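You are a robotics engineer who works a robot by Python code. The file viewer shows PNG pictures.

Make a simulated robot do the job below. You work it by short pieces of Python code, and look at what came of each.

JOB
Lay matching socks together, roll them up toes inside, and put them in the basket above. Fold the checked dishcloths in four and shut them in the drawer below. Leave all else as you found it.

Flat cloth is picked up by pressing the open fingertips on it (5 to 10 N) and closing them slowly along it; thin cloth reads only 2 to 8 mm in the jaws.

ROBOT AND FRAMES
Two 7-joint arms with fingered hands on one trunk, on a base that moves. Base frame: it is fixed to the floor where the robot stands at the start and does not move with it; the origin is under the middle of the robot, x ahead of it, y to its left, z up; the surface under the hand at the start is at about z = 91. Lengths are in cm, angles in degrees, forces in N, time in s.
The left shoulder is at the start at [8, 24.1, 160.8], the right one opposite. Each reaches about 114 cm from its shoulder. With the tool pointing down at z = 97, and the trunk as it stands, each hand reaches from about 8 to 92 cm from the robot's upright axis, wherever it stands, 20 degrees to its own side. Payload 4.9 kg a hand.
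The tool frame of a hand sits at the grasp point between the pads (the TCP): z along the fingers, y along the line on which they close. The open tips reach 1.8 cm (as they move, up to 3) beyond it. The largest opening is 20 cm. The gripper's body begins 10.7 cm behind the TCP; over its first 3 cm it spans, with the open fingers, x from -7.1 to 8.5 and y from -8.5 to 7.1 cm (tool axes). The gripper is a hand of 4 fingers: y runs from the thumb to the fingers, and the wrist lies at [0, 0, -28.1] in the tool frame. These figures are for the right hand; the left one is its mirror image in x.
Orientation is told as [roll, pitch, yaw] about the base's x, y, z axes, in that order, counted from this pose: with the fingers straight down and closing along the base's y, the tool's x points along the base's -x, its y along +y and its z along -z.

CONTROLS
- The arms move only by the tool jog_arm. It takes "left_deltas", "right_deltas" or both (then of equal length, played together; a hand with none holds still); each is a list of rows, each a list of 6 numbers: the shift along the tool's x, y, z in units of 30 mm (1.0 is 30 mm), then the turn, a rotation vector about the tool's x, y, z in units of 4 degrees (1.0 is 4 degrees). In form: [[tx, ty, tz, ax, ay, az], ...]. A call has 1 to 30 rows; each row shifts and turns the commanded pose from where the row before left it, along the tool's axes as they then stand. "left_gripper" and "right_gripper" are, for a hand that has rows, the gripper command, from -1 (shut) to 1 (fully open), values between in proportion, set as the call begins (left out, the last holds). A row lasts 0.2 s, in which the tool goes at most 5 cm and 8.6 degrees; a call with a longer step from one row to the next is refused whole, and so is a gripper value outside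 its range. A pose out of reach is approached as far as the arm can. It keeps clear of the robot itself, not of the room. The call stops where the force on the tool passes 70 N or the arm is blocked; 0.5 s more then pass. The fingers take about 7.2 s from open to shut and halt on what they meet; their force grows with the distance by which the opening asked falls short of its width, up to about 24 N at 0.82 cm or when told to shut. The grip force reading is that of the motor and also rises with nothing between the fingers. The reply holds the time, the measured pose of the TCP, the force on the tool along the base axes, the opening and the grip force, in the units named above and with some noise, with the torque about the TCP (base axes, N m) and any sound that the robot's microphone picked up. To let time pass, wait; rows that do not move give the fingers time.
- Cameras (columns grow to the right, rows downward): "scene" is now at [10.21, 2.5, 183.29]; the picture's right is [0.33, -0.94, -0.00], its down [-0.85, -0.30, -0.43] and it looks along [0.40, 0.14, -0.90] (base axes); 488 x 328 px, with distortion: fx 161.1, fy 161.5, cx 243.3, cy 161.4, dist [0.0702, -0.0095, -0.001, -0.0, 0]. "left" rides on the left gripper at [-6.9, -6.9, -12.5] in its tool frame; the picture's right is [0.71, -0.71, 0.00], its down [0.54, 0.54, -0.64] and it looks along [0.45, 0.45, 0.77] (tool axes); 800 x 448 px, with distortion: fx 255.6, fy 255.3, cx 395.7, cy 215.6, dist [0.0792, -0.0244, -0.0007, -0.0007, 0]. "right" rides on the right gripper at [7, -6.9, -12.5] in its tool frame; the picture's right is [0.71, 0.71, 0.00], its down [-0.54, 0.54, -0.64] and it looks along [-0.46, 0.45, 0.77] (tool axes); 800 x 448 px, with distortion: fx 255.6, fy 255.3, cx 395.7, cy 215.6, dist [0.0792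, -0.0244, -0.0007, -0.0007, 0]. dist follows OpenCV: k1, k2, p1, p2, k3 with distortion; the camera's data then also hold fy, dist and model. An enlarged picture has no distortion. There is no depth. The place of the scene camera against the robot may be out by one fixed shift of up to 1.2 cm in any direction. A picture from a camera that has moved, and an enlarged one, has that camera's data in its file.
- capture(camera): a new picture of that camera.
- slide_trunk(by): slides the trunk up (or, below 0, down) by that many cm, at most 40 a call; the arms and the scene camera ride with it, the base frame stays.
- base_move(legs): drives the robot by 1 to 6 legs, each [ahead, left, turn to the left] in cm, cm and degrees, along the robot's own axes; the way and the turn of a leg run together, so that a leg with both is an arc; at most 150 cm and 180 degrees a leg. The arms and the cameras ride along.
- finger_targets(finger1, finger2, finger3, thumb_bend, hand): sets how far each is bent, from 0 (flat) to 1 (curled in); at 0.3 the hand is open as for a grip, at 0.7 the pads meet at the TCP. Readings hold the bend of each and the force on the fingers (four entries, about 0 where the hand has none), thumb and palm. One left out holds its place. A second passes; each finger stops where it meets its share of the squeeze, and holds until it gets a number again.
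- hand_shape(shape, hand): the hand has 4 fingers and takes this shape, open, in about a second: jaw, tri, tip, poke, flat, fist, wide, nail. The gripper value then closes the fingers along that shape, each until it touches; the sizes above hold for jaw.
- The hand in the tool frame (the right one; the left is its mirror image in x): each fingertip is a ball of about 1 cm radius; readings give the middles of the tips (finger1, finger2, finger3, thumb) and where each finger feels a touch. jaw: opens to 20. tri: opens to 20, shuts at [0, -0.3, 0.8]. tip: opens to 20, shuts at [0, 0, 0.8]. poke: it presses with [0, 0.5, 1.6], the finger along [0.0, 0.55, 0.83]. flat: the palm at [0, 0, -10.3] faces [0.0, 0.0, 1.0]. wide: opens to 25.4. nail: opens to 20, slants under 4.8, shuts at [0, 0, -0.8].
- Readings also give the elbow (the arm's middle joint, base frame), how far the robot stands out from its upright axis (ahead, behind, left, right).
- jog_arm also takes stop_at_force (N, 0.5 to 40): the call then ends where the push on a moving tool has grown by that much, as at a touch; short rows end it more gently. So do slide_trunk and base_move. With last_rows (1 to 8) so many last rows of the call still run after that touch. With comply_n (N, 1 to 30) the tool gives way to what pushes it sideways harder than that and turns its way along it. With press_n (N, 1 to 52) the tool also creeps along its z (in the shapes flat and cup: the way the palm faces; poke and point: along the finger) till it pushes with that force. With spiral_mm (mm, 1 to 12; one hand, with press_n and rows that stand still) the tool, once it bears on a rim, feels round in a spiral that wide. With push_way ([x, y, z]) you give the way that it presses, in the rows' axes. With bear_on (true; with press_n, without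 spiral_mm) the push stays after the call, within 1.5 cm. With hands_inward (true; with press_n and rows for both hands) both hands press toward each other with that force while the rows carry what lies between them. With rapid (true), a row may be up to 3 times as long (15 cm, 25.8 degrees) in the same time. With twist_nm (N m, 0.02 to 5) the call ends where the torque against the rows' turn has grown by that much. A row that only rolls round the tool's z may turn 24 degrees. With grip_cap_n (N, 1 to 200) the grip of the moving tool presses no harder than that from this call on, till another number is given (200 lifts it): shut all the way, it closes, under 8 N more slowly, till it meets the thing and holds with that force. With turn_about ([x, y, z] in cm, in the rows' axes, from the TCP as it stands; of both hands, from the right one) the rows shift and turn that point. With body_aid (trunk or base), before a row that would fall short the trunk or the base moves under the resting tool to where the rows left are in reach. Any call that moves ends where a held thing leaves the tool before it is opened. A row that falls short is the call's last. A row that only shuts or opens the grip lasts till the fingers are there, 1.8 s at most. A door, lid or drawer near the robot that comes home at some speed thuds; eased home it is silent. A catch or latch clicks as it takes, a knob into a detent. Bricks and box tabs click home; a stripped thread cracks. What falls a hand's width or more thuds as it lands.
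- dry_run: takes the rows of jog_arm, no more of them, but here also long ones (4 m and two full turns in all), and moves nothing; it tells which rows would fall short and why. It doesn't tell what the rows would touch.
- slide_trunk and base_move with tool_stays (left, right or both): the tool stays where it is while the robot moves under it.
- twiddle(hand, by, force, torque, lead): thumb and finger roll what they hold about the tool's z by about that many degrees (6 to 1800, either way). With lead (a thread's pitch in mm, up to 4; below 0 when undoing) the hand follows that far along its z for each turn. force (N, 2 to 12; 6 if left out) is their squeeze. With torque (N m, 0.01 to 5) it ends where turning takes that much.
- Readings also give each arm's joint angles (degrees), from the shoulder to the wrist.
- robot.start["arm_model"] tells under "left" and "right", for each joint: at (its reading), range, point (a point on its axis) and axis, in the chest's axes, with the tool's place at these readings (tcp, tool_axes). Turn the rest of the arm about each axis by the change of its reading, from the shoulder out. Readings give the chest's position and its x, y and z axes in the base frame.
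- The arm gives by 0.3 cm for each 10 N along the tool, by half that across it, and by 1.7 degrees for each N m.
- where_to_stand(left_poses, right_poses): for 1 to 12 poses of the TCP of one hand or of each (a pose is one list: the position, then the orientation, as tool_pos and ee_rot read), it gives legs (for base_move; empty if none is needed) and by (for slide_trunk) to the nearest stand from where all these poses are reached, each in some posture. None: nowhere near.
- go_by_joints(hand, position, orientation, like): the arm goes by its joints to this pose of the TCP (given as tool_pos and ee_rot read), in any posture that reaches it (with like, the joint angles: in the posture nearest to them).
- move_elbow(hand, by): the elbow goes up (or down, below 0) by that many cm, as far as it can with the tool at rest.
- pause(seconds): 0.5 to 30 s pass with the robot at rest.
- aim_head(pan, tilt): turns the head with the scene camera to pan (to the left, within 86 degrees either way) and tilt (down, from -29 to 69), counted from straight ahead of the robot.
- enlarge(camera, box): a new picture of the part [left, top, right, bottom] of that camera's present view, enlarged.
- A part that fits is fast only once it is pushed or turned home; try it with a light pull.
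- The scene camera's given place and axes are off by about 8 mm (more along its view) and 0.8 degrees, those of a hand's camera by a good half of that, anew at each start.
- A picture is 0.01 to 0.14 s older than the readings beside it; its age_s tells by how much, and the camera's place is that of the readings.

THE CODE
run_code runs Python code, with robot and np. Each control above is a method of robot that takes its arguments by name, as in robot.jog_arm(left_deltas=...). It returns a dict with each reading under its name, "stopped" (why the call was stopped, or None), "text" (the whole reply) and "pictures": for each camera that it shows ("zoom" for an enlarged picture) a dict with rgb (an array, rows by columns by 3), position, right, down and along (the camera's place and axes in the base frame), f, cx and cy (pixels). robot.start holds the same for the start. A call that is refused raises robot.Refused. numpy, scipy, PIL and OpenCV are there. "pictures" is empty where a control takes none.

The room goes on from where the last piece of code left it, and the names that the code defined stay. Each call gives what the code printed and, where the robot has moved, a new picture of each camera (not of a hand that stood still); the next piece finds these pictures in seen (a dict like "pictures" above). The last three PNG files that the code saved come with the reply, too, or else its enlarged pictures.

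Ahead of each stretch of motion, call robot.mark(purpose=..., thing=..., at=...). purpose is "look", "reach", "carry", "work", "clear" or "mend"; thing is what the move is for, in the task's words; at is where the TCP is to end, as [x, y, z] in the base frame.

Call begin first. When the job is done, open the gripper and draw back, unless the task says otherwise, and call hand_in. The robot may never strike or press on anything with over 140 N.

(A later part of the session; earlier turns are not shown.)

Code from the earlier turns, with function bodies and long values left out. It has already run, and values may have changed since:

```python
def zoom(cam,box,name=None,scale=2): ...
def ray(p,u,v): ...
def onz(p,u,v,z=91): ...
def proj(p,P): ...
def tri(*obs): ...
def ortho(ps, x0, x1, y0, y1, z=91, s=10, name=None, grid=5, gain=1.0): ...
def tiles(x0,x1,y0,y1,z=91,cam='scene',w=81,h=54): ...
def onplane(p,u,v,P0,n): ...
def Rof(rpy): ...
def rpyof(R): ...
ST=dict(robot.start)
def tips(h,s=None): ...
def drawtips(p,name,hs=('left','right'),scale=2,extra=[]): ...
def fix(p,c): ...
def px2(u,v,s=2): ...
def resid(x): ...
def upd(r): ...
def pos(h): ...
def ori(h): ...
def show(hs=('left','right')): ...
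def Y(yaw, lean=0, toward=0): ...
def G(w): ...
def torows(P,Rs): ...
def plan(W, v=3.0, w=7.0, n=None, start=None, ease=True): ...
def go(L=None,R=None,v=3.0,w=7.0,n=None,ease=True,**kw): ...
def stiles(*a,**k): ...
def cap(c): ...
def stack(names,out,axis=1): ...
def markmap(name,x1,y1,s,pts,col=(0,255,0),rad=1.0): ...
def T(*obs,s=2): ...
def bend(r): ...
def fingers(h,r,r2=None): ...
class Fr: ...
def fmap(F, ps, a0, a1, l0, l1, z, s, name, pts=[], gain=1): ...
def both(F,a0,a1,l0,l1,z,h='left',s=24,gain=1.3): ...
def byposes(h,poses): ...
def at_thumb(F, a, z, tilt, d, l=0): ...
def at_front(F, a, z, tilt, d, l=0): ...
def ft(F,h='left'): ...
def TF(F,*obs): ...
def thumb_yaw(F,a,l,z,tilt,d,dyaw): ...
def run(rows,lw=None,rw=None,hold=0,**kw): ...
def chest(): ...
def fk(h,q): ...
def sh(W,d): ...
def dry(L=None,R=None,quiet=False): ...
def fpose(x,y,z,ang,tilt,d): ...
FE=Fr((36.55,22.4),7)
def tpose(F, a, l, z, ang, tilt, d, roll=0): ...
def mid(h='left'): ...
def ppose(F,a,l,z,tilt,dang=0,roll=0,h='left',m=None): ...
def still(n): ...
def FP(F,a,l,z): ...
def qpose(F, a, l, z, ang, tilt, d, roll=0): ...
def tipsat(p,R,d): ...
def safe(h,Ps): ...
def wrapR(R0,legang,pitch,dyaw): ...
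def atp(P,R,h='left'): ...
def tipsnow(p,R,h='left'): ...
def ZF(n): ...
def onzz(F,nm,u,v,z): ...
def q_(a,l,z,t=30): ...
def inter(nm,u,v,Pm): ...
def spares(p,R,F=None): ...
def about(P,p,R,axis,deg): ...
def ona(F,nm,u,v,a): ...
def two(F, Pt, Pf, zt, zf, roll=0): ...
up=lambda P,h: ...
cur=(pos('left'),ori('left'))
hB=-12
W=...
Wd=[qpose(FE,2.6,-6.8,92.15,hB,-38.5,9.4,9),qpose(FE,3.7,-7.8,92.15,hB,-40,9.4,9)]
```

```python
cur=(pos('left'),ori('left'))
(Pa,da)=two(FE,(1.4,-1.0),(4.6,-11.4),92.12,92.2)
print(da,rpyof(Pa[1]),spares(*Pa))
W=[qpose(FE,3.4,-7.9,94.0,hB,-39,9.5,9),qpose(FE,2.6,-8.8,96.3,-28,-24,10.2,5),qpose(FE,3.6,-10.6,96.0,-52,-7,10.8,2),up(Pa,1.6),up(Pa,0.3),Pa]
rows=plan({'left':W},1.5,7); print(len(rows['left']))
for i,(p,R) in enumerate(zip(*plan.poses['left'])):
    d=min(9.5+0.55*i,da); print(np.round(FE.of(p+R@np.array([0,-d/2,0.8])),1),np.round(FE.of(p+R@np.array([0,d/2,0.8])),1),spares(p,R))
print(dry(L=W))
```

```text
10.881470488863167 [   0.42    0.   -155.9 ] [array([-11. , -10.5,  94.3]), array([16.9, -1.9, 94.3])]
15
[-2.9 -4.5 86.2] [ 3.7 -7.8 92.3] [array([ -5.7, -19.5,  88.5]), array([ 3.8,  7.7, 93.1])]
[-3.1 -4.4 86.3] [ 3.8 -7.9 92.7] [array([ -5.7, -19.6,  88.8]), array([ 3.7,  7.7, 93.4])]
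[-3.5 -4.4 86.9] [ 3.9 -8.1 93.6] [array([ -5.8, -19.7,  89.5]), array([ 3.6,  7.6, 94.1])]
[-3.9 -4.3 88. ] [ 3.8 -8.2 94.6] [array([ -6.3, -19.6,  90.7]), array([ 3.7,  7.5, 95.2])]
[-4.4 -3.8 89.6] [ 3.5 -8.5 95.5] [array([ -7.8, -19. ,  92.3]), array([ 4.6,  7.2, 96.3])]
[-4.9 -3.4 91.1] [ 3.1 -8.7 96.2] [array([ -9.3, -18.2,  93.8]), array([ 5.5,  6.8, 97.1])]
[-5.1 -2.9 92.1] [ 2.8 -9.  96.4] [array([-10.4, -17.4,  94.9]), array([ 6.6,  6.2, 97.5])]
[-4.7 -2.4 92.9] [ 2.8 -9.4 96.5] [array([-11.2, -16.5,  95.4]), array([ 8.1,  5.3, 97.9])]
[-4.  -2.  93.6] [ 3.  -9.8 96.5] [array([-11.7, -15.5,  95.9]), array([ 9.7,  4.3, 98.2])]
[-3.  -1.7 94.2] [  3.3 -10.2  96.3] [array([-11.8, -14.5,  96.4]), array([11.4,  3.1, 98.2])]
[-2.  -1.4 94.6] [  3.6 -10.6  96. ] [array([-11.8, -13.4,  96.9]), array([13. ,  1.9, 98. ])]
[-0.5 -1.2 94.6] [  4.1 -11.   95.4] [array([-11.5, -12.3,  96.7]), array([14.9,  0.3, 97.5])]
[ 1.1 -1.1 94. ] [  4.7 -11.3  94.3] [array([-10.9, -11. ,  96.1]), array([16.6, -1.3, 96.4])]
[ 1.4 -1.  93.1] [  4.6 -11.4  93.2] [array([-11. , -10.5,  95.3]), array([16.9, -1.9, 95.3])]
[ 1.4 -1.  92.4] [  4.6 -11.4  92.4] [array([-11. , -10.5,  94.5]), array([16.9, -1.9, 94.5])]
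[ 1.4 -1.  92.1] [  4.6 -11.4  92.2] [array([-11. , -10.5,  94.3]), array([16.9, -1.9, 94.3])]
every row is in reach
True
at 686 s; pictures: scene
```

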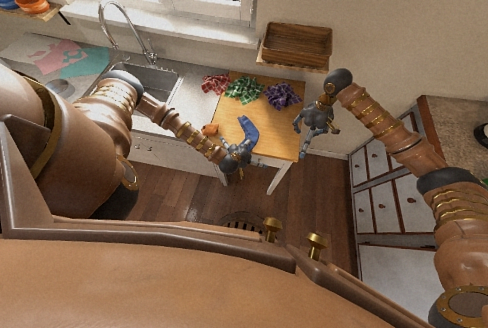

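```python
(Pa,da)=two(FE,(1.4,-1.0),(4.6,-11.4),92.12,92.2,roll=3)
Ps=[qpose(FE,3.8,-7.8,92.25,hB,-40,10.0,9),qpose(FE,3.8,-7.8,92.6,hB,-40,10.55,9),qpose(FE,3.5,-7.8,93.5,hB,-40,da,9)]
W=[qpose(FE,2.6,-7.9,94.8,hB-3,-37,da,9),qpose(FE,2.3,-8.8,96.5,-28,-23,da,6),qpose(FE,3.6,-10.6,96.2,-52,-7,da,4),up(Pa,1.6),up(Pa,0.3),Pa]
robot.mark(purpose='mend',thing='blue socks',at=list(Pa[0]))
r=run(safe('left',Ps),lw=da-1.9)
r=go(L=W[:4],v=1.6,ease=False)
both(FE,-6,26,-16,6,91.7)
```

```text
max step 0.8982433647656124 0.23718635857943832
at 690 s; pictures: scene, left, o.png
```

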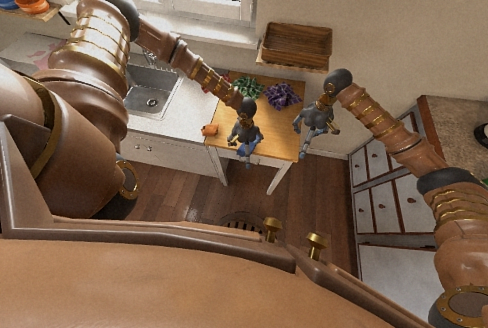

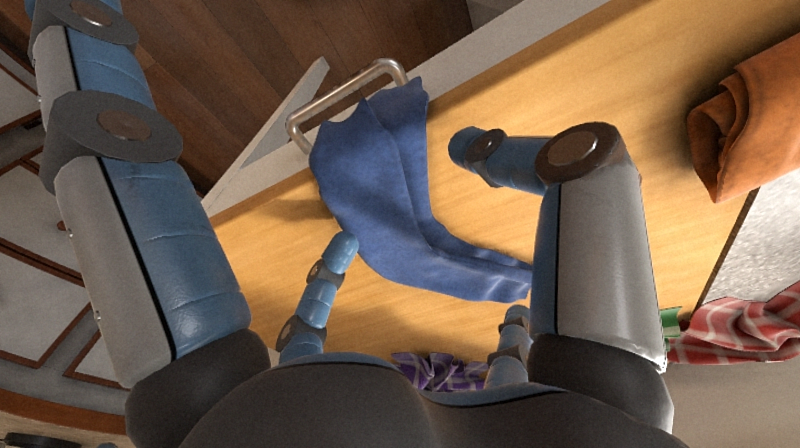

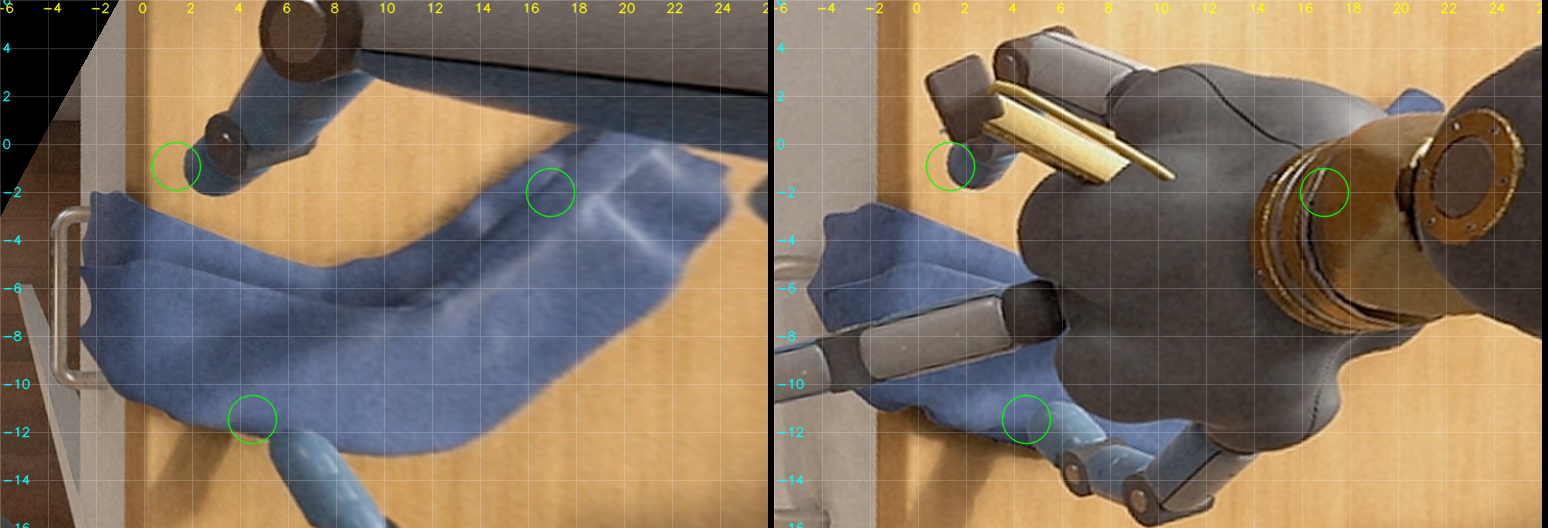

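```python
(Pa,da)=two(FE,(1.6,-2.1),(4.6,-11.4),92.15,92.18,roll=3)
r=run(safe('left',[up(Pa,1.1),up(Pa,0.7),up(Pa,0.35),Pa]),lw=da-1.9,hold=1); ft(FE); show(['left'])
r=upd(robot.finger_targets(hand='left',thumb_bend=bend(da/2-2.4)))
ft(FE); show(['left'])
both(FE,-6,26,-16,6,91.7)
```

```text
max step 0.7771540455865196 0.8995067909945411
front,rear: [array([  4.6 , -11.32,  92.48]), array([ 1.74, -2.07, 92.19])]
t 691.5 stopped None
  left p [40.51, 16.06, 93.07] rpy [0.6, 3.0, -155.1] F [-1.5, -0.4, 5.8] w 7.77 g 0.1 ff [0.1, 0.0, 0.0, 0.0, 0.7, 0.1]
     j [35.3, 89.1, -131.1, 112.9, 66.2, -53.7, 21.9] elb [31.6, 47.3, 147.2] tips [[-14.59, -0.03, -1.28], [-0.06, 4.76, 0.64], [14.4, 0.04, -1.18], [0.05, -4.92, 0.83]]
front,rear: [array([  4.62, -11.38,  92.41]), array([ 1.7 , -2.23, 92.26])]
t 692.5 stopped None
  left p [40.49, 16.12, 93.14] rpy [0.4, 3.0, -155.1] F [-2.2, 1.3, 8.3] w 14.0 g 1.6 ff [0.0, 0.0, 0.0, 0.0, 2.9, 0.0]
     j [35.2, 89.2, -131.1, 112.9, 66.4, -53.8, 21.8] elb [31.6, 47.3, 147.3] tips [[-14.59, -0.03, -1.28], [-0.07, 4.89, 0.76], [14.42, 0.02, -1.03], [-0.04, -4.72, 0.85]]
at 693 s; pictures: scene, left, o.png
```

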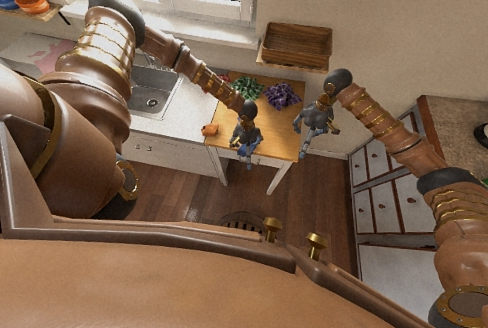

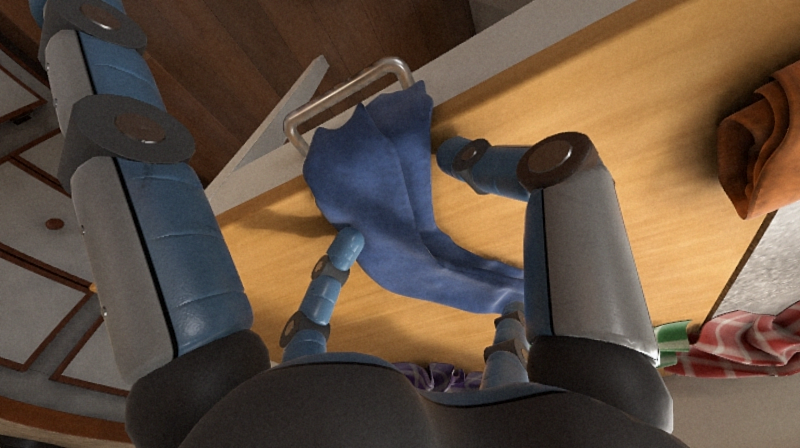

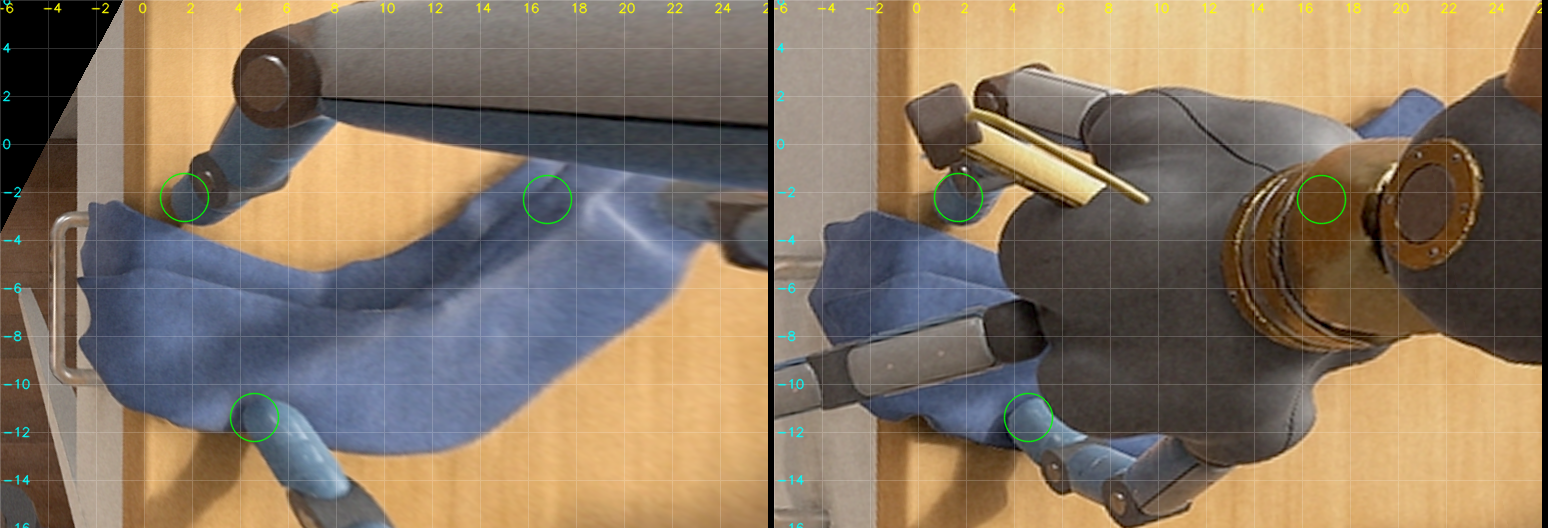

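```python
Ft=tips('left')[1]; R_=ori('left'); p_=pos('left')
q=about(Ft,p_,R_,R_[:,0],1.5); 
th=q[0]+q[1]@np.array(ST['left_fingertips'][3]); print(th[2],tips('left')[3][2])
if th[2]<tips('left')[3][2]: q=about(Ft,p_,R_,R_[:,0],-1.5)
r=run(safe('left',[(q[0]+[0,0,0.08],q[1])]))
r=upd(robot.finger_targets(hand='left',thumb_bend=bend(2.4)))
ft(FE); show(['left'])
both(FE,-6,26,-16,6,91.7)
```

```text
92.5074326809484 92.2561857530674
max step 0.20885101021234193 1.5000000000000004
front,rear: [array([  4.64, -11.44,  92.43]), array([ 2.1 , -3.35, 92.15])]
t 694.4 stopped None
  left p [40.52, 16.05, 93.27] rpy [-0.9, 3.1, -155.1] F [-0.8, -0.2, 5.8] w 13.76 g 0.1 ff [0.0, 0.1, 0.0, 0.1, 1.6, 0.1]
     j [34.3, 89.4, -131.0, 112.5, 67.5, -54.9, 21.8] elb [32.0, 46.7, 147.5] tips [[-14.59, -0.03, -1.28], [-0.07, 4.89, 0.76], [14.42, 0.02, -1.03], [-0.02, -3.58, 1.18]]
at 695 s; pictures: scene, left, o.png
```

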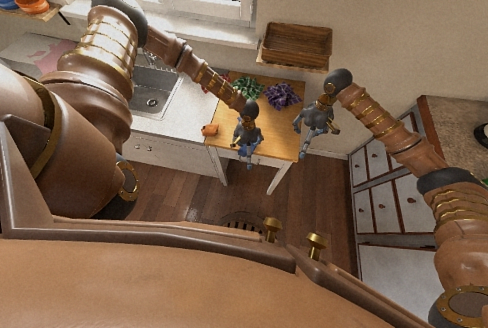

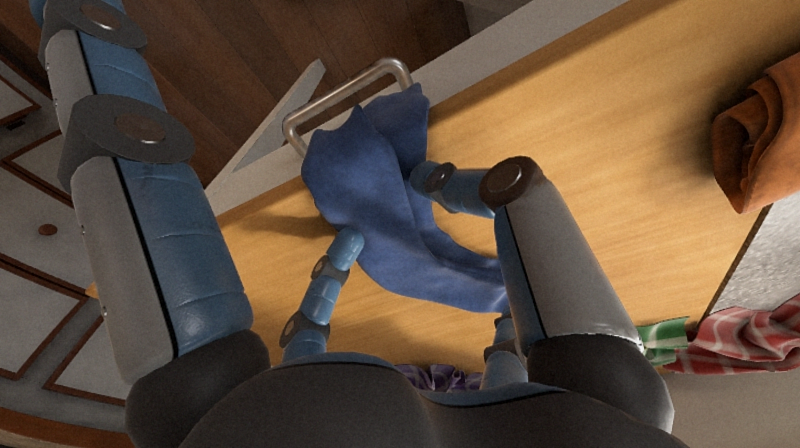

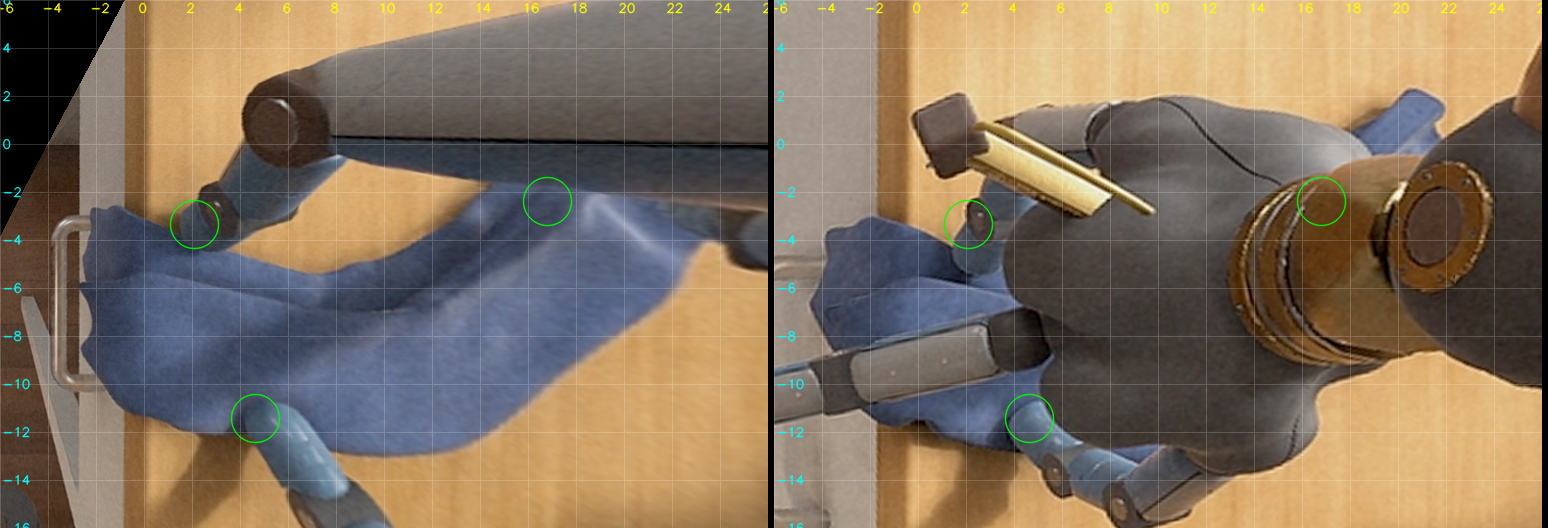

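```python
cur=(pos('left'),ori('left'))
hB=-10
W=[tpose(FE,1.2,-3.0,94.7,-62,-3,9.6,3),tpose(FE,-3.0,-4.2,94.6,-42,-14,11,5),tpose(FE,-5.2,-5.4,91.5,-22,-30,11.2,8),tpose(FE,-5.0,-6.4,87.2,hB,-40,11.2,9),tpose(FE,-3.6,-6.8,85.9,hB,-41,11.2,9),tpose(FE,-1.2,-7.0,85.9,hB,-41,11.2,9)]
rows=plan({'left':W},1.6,7); print(len(rows['left']))
for i,(p,R) in enumerate(zip(*plan.poses['left'])):
    d=min(8.5+0.55*i,11.2); print(np.round(FE.of(p+R@np.array([0,-d/2,0.8])),1),np.round(FE.of(p+R@np.array([0,d/2,0.8])),1),spares(p,R))
print(dry(L=W))
```

```text
17
[ 1.9 -2.7 92.5] [  4.5 -10.8  92.4] [array([-10.8, -11.3,  93.8]), array([17. , -2.3, 95.4])]
[ 1.8 -2.5 92.8] [  4.6 -11.1  92.7] [array([-10.8, -11.4,  94.1]), array([16.9, -2.3, 95.6])]
[ 1.6 -2.5 93.5] [  4.7 -11.6  93.6] [array([-10.8, -11.8,  94.9]), array([16.8, -2.3, 96.5])]
[ 1.2 -2.6 94.5] [  4.7 -12.1  94.9] [array([-10.8, -12.4,  96. ]), array([16.5, -2.2, 97.5])]
[ 0.4 -2.9 94.8] [  4.8 -12.6  95.7] [array([-10.8, -13.7,  96.4]), array([15.7, -1.5, 98.3])]
[-1.  -3.3 94.8] [  4.6 -12.9  96.5] [array([-11. , -15.4,  96.6]), array([14. , -0.4, 98.9])]
[-2.3 -3.8 94.7] [  4.1 -12.7  97. ] [array([-11.1, -16.8,  96.7]), array([12.1,  0.7, 99.2])]
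[-3.4 -4.2 94.4] [  3.8 -12.3  97.4] [array([-11. , -17.9,  96.5]), array([10.3,  1.9, 99.3])]
[-4.2 -4.5 93.7] [  3.4 -11.9  97.5] [array([-10.7, -18.8,  95.9]), array([ 8.5,  2.9, 99.3])]
[-4.8 -4.9 92.8] [  3.1 -11.4  97.4] [array([-10.2, -19.6,  95.1]), array([ 6.7,  3.9, 98.9])]
[-5.2 -5.3 91.8] [  2.9 -10.9  97.1] [array([ -9.4, -20.3,  94.2]), array([ 5.1,  4.7, 98.3])]
[-5.2 -5.7 90.3] [  2.9 -10.5  96.4] [array([ -8.4, -20.9,  92.9]), array([ 3.8,  5.2, 97.2])]
[-5.1 -6.1 88.2] [  2.9 -10.2  94.9] [array([ -7.3, -21.5,  90.9]), array([ 2.5,  5.6, 95.5])]
[-4.7 -6.5 86.6] [  3.1 -10.1  93.7] [array([ -6.4, -22. ,  89.4]), array([ 2.1,  5.6, 94. ])]
[-3.3 -6.8 85.9] [  4.5 -10.4  93.2] [array([ -5. , -22.2,  88.8]), array([ 3.4,  5.3, 93.4])]
[-2.2 -6.9 85.9] [  5.5 -10.5  93.2] [array([ -3.9, -22.4,  88.8]), array([ 4.5,  5.2, 93.4])]
[-1.5 -7.  85.9] [  6.3 -10.6  93.2] [array([ -3.2, -22.4,  88.8]), array([ 5.2,  5.2, 93.4])]
[-1.2 -7.  85.9] [  6.5 -10.6  93.2] [array([ -2.9, -22.4,  88.8]), array([ 5.5,  5.2, 93.4])]
every row is in reach
True
at 695 s; pictures: scene
```

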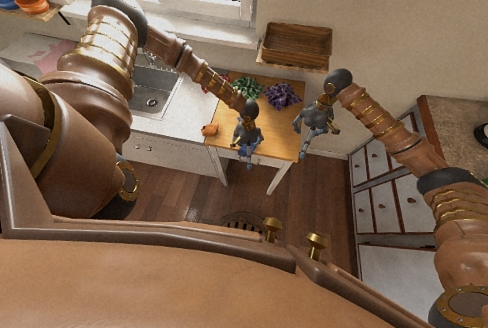

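```python
D_=11.9
W=[tpose(FE,1.2,-3.0,94.9,-62,-3,9.8,3),tpose(FE,-3.0,-4.2,94.6,-42,-14,11.2,5),tpose(FE,-5.2,-5.4,91.5,-22,-30,D_,8),tpose(FE,-5.0,-6.4,87.2,hB,-40,D_,9),tpose(FE,-3.8,-6.7,85.9,hB,-41,D_,9),tpose(FE,-1.2,-6.8,85.9,hB,-41,D_,9)]
robot.mark(purpose='reach',thing='toes of the blue socks',at=list(W[-1][0]))
r=run(safe('left',[up(cur,1.0)]))
r=go(L=W[:5],v=1.7,lw=D_-1.9)
ft(FE)
zoom('left',[290,60,530,290],'b',2)
```

```text
max step 0.9999999999999998 0.0
front,rear: [array([  4.39, -10.33,  93.49]), array([-3.93, -6.54, 85.92])]
at 699 s; pictures: scene, left, b.png
```

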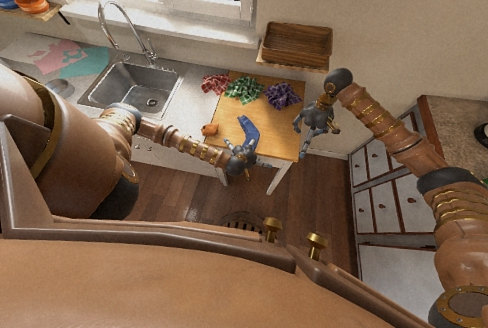

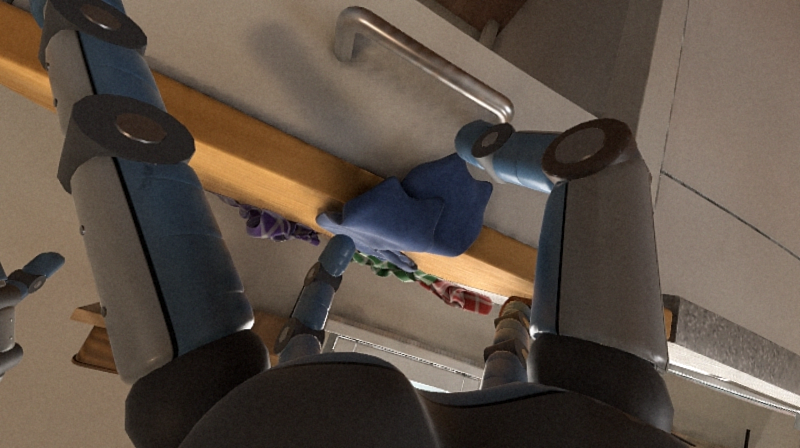

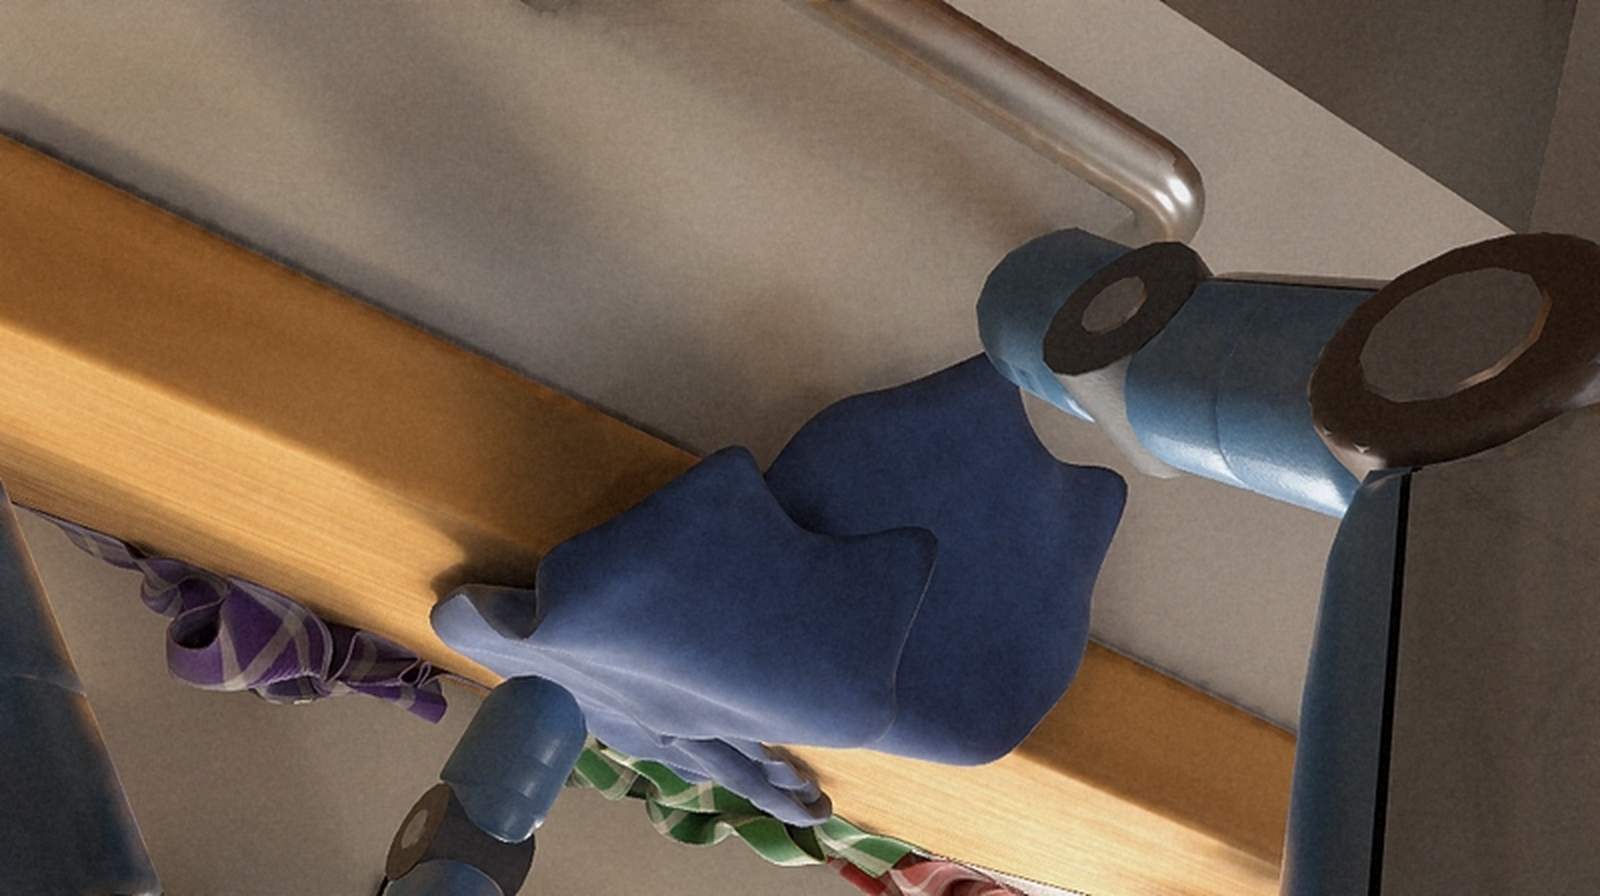

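```python
for nm,(u,v) in dict(L1=(1005,345),L2=(1120,475),Lr=(840,400),Ll=(1085,670),U1=(738,448),U2=(932,535),Ur=(545,555),Ul=(890,730)).items():
    print(nm,[np.round(ona(FE,'b',u,v,a),1) for a in (-1,-2,-3,-4)])
fmap(FE,stiles(30,66,2,36),-6,26,-16,6,91.8,30,'o2',tips('left'),1.6)
```

```text
L1 [array([-1. , -5.7, 85.1]), array([-2. , -6.1, 85.7]), array([-3. , -6.6, 86.4]), array([-4., -7., 87.])]
L2 [array([-1. , -3. , 86.3]), array([-2. , -3.6, 86.8]), array([-3. , -4.2, 87.4]), array([-4. , -4.8, 87.9])]
Lr [array([-1. , -8.1, 87.3]), array([-2. , -8.3, 87.8]), array([-3. , -8.6, 88.3]), array([-4. , -8.8, 88.8])]
Ll [array([-1. , -2.6, 89.7]), array([-2. , -3.2, 90. ]), array([-3. , -3.9, 90.3]), array([-4. , -4.5, 90.6])]
U1 [array([-1. , -9.3, 88.8]), array([-2. , -9.5, 89.1]), array([-3. , -9.6, 89.5]), array([-4. , -9.8, 89.9])]
U2 [array([-1. , -5.9, 88.7]), array([-2. , -6.3, 89.1]), array([-3. , -6.7, 89.5]), array([-4. , -7.1, 89.8])]
Ur [array([ -1. , -11.3,  91.4]), array([ -2. , -11.3,  91.6]), array([ -3. , -11.4,  91.8]), array([ -4. , -11.4,  92. ])]
Ul [array([-1. , -5.5, 91.8]), array([-2., -6., 92.]), array([-3. , -6.4, 92.2]), array([-4. , -6.8, 92.3])]
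at 699 s; pictures: o2.png
```

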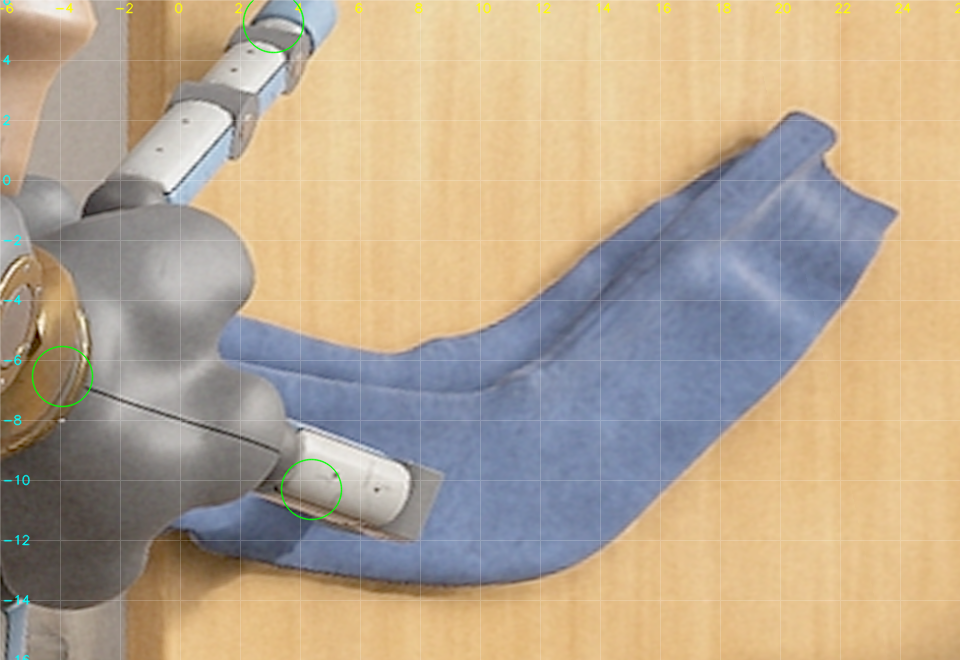

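```python
Ps=[tpose(FE,-3.9,-7.3,85.45,hB,-41,12.45,9),tpose(FE,-3.0,-7.9,85.35,hB,-41,12.5,9),tpose(FE,-2.0,-7.9,85.35,hB,-41,12.5,9),tpose(FE,-1.2,-7.8,85.4,hB,-41,12.5,9)]
Qs=[]
for i in range(1,16):
    z=85.4+0.4*i; a=np.interp(z,[85,88.3,89.7,90.7,91.5],[-1.15,-1.15,-1.4,-1.7,-2.0])
    Qs.append(tpose(FE,a,-7.8+0.02*i,z,hB+0.25*i,-41+0.15*i,12.5-0.55*i,9-0.1*i))
if dry(L=Ps+Qs):
    r=run(safe('left',Ps),lw=10.6); ft(FE)
    r=run(safe('left',Qs),lw=2.35,hold=1)
    ft(FE); show(['left'])
    zoom('left',[290,60,530,290],'b',2)
    zoom('scene',[222,118,267,162],'a',2)
```

```text
every row is in reach
max step 1.1036651731384333 0.5999999999999914
front,rear: [array([  7.44, -11.78,  93.52]), array([-1.25, -7.84, 85.38])]
max step 0.42409350854944616 0.5349002918393216
STOPPED: stopped in row 12 (left hand): the held thing left the tool; the commanded pose is now the measured one
front,rear: [array([ 2.01, -8.93, 93.58]), array([-1.04, -7.73, 90.71])]
t 702.8 stopped stopped in row 12 (left hand): the held thing left the tool; the commanded pose is now the measured one
  left p [37.81, 14.17, 92.64] rpy [39.4, 7.6, -97.0] F [-0.3, -1.3, -1.4] w 3.38 g 5.3 ff [0.0, 0.0, 0.1, 0.0, 0.3, 0.1]
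     j [56.0, 59.8, -136.0, 127.0, -2.9, -82.6, 86.8] elb [16.5, 53.3, 125.5] tips [[-12.8, 0.04, 0.01], [-0.04, 2.04, 0.44], [13.02, -0.02, -0.16], [0.01, -2.31, 0.62]]
at 704 s; pictures: scene, left, b.png, a.png
```

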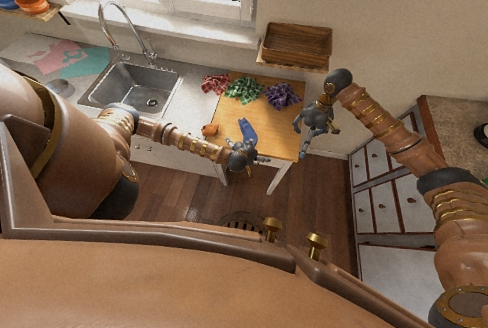

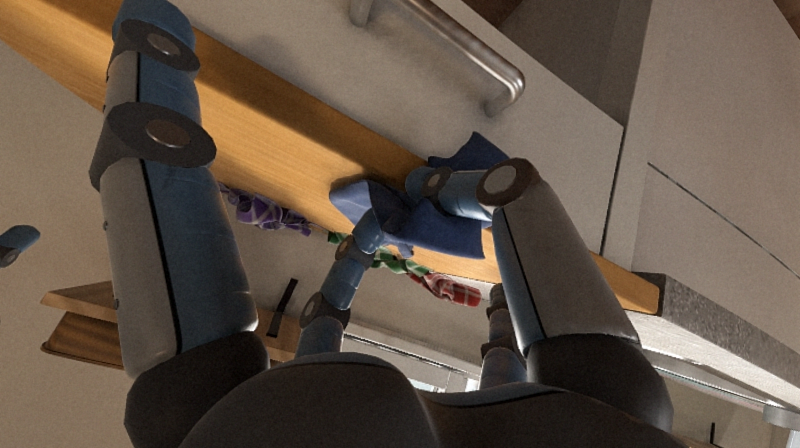

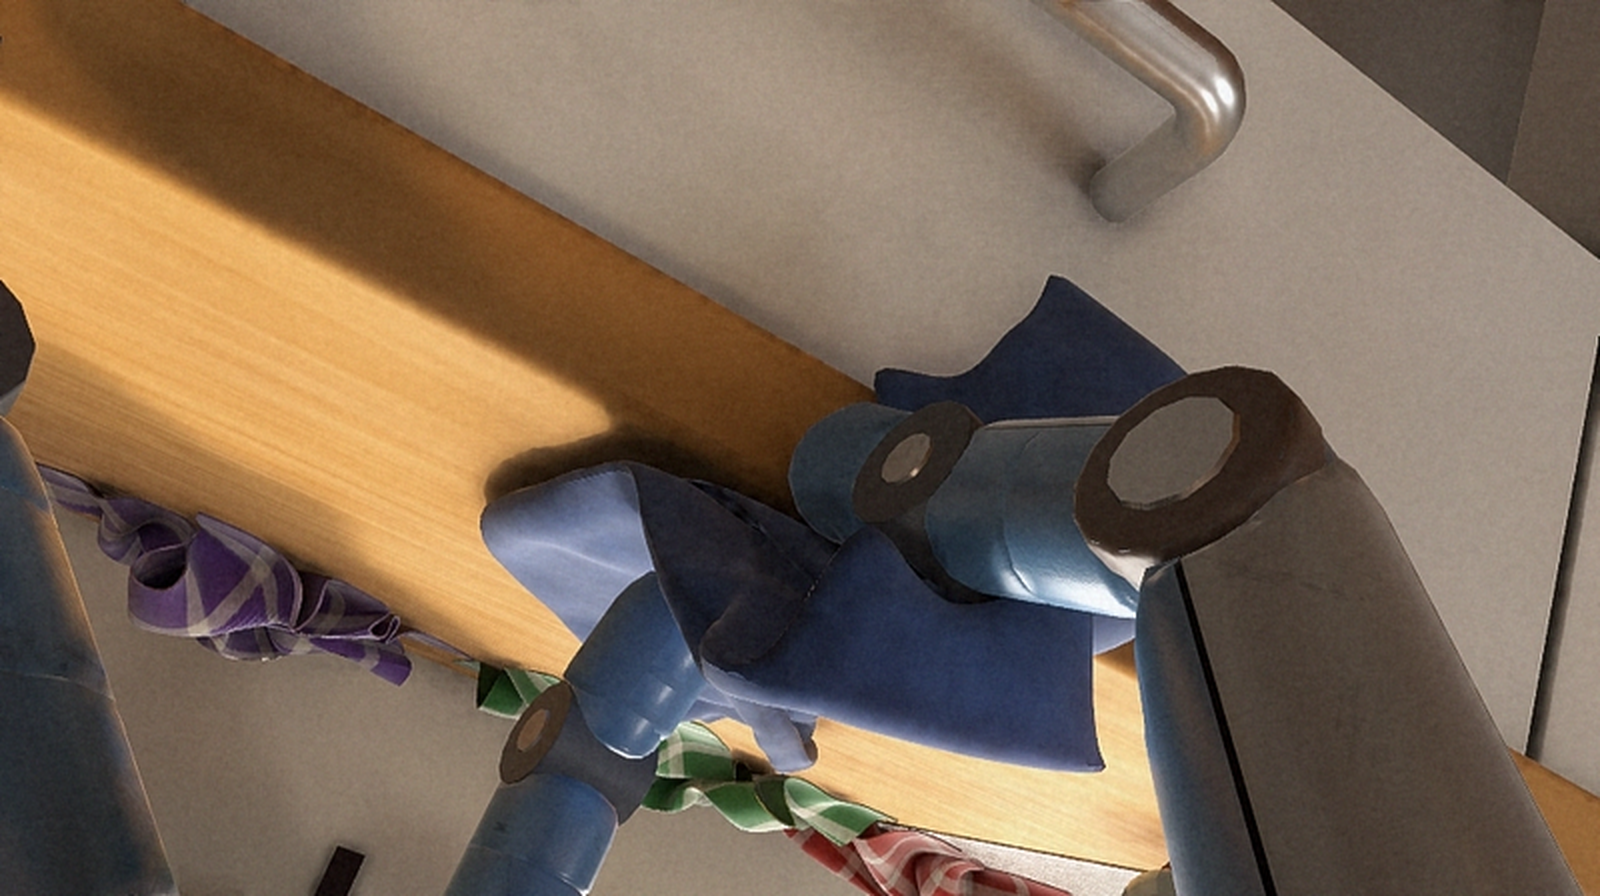

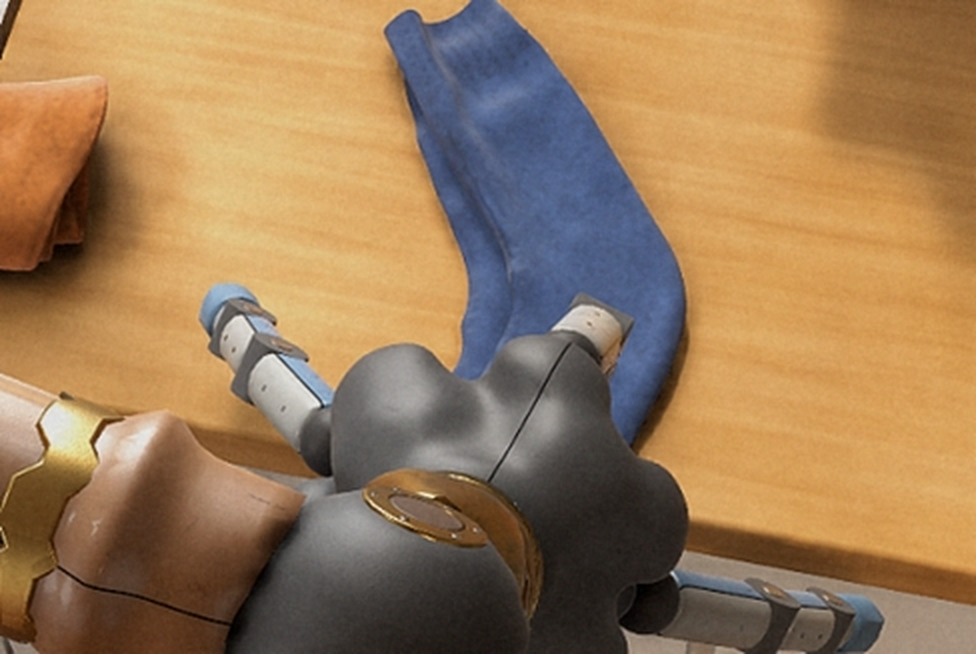

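```python
for nm,(u,v) in dict(L1=(880,375),L2=(1055,278),Ledge=(700,483),U1=(875,530),Ufold=(1100,770),U2=(1093,615),Ur=(705,655)).items():
    print(nm,[np.round(ona(FE,'b',u,v,a),1) for a in (0,-1,-2,-3)])
zoom('left',[350,120,510,270],'c',2)
print(proj(cap('right'),FP(FE,-1,-7,91)))
```

```text
L1 [array([-0. , -7.4, 88.6]), array([-1. , -7.7, 89.2]), array([-2. , -8.1, 89.7]), array([-3. , -8.4, 90.3])]
L2 [array([-0. , -4.9, 85.2]), array([-1. , -5.4, 86. ]), array([-2. , -5.9, 86.8]), array([-3. , -6.5, 87.6])]
Ledge [array([ 0. , -9.5, 91.7]), array([-1. , -9.7, 92.1]), array([-2. , -9.9, 92.4]), array([ -3. , -10.1,  92.8])]
U1 [array([ 0. , -6.5, 91.1]), array([-1. , -6.9, 91.5]), array([-2. , -7.3, 91.9]), array([-3. , -7.7, 92.3])]
Ufold [array([ 0. , -1.1, 93.1]), array([-1. , -1.9, 93.4]), array([-2. , -2.7, 93.6]), array([-3. , -3.4, 93.9])]
U2 [array([ 0. , -2.1, 90.6]), array([-1. , -2.8, 91.1]), array([-2. , -3.5, 91.5]), array([-3. , -4.2, 91.9])]
Ur [array([ 0. , -8.4, 94.1]), array([-1. , -8.7, 94.3]), array([-2. , -9. , 94.5]), array([-3. , -9.3, 94.7])]
[641.18 202.61]
at 704 s; pictures: c.png
```

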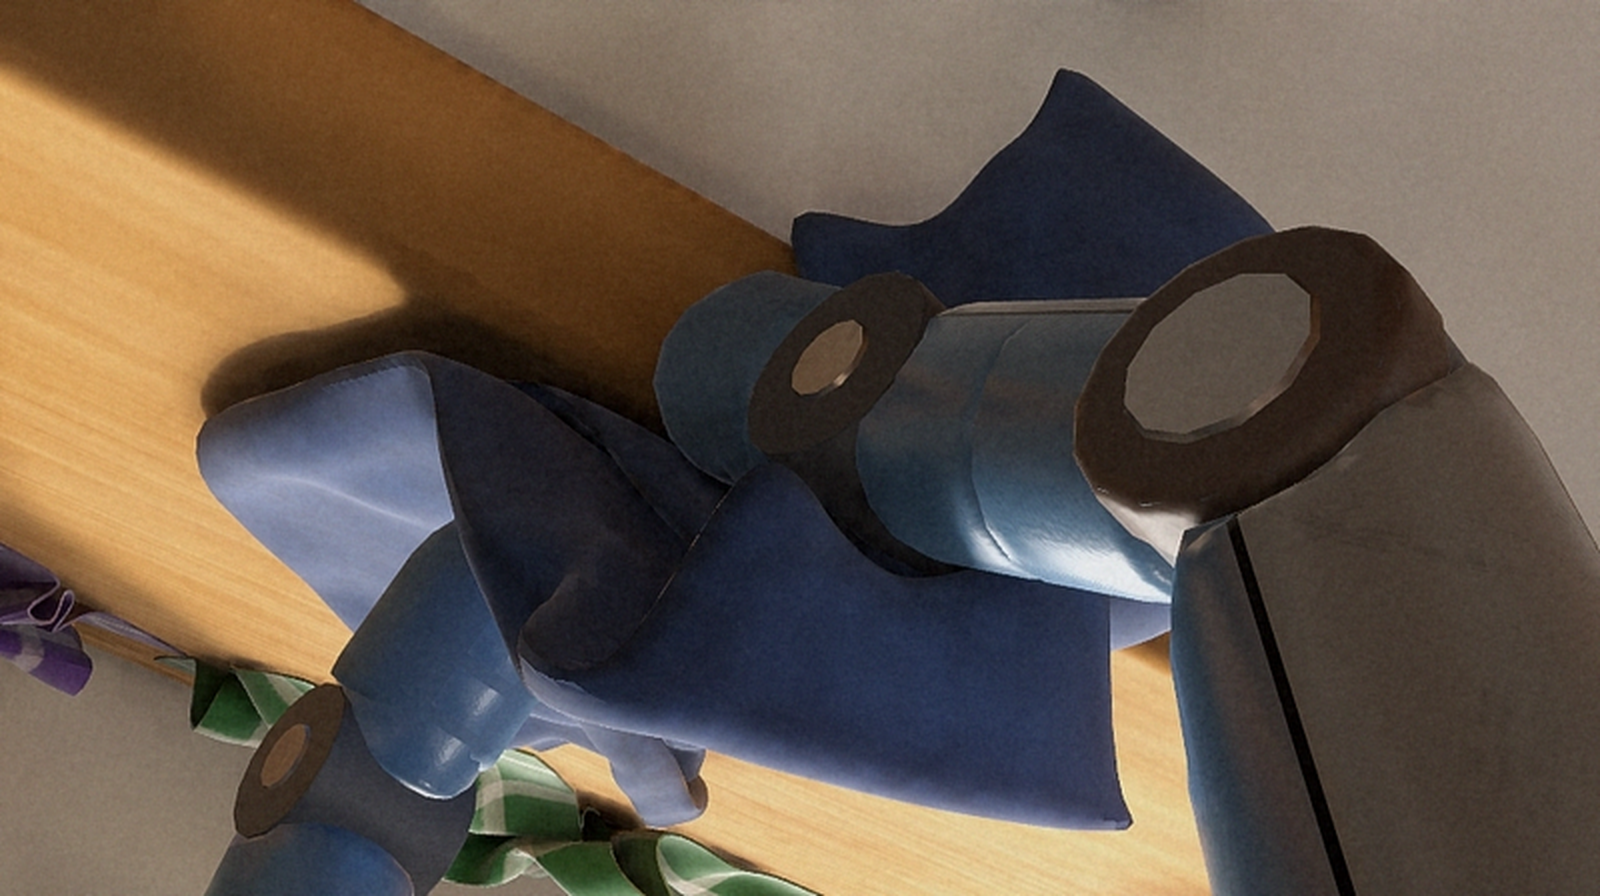

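```python
p_,R_=pos('left'),ori('left')
Ps=[(p_-0.7*FE.u+[0,0,0.2],R_),(p_-0.8*FE.u+[0,0,1.0],R_),(p_-0.8*FE.u+[0,0,1.6],R_)]
robot.mark(purpose='mend',thing='upper blue sock',at=list(FP(FE,-1.6,-6.5,93)))
r=run(safe('left',Ps)); ft(FE)
if r['bad']:
    r=run(safe('left',Ps[-1:])); ft(FE)
r=upd(robot.finger_targets(hand='left',finger1=0,finger3=0,finger2=0.73,thumb_bend=0.73))
ft(FE); show(['left'])
zoom('left',[290,60,530,290],'b',2)
```

```text
max step 0.8062257748298525 0.0
front,rear: [array([ 1.23, -8.78, 94.96]), array([-1.64, -7.81, 92.35])]
front,rear: [array([ 0.74, -8.71, 94.44]), array([-0.79, -8.12, 93.25])]
t 706.1 stopped None
  left p [36.98, 14.09, 94.24] rpy [39.4, 7.7, -97.0] F [-0.6, -1.1, -0.8] w 11.82 g 0.1 ff [0.1, 0.0, 0.0, 0.1, 0.0, 0.0]
     j [56.5, 60.2, -135.8, 129.6, -2.6, -84.7, 86.2] elb [16.3, 53.6, 125.8] tips [[-13.29, 0.03, -0.26], [-0.05, 1.2, 0.72], [13.62, -0.08, -0.44], [-0.01, -0.82, 0.62]]
at 706 s; pictures: scene, left, b.png
```

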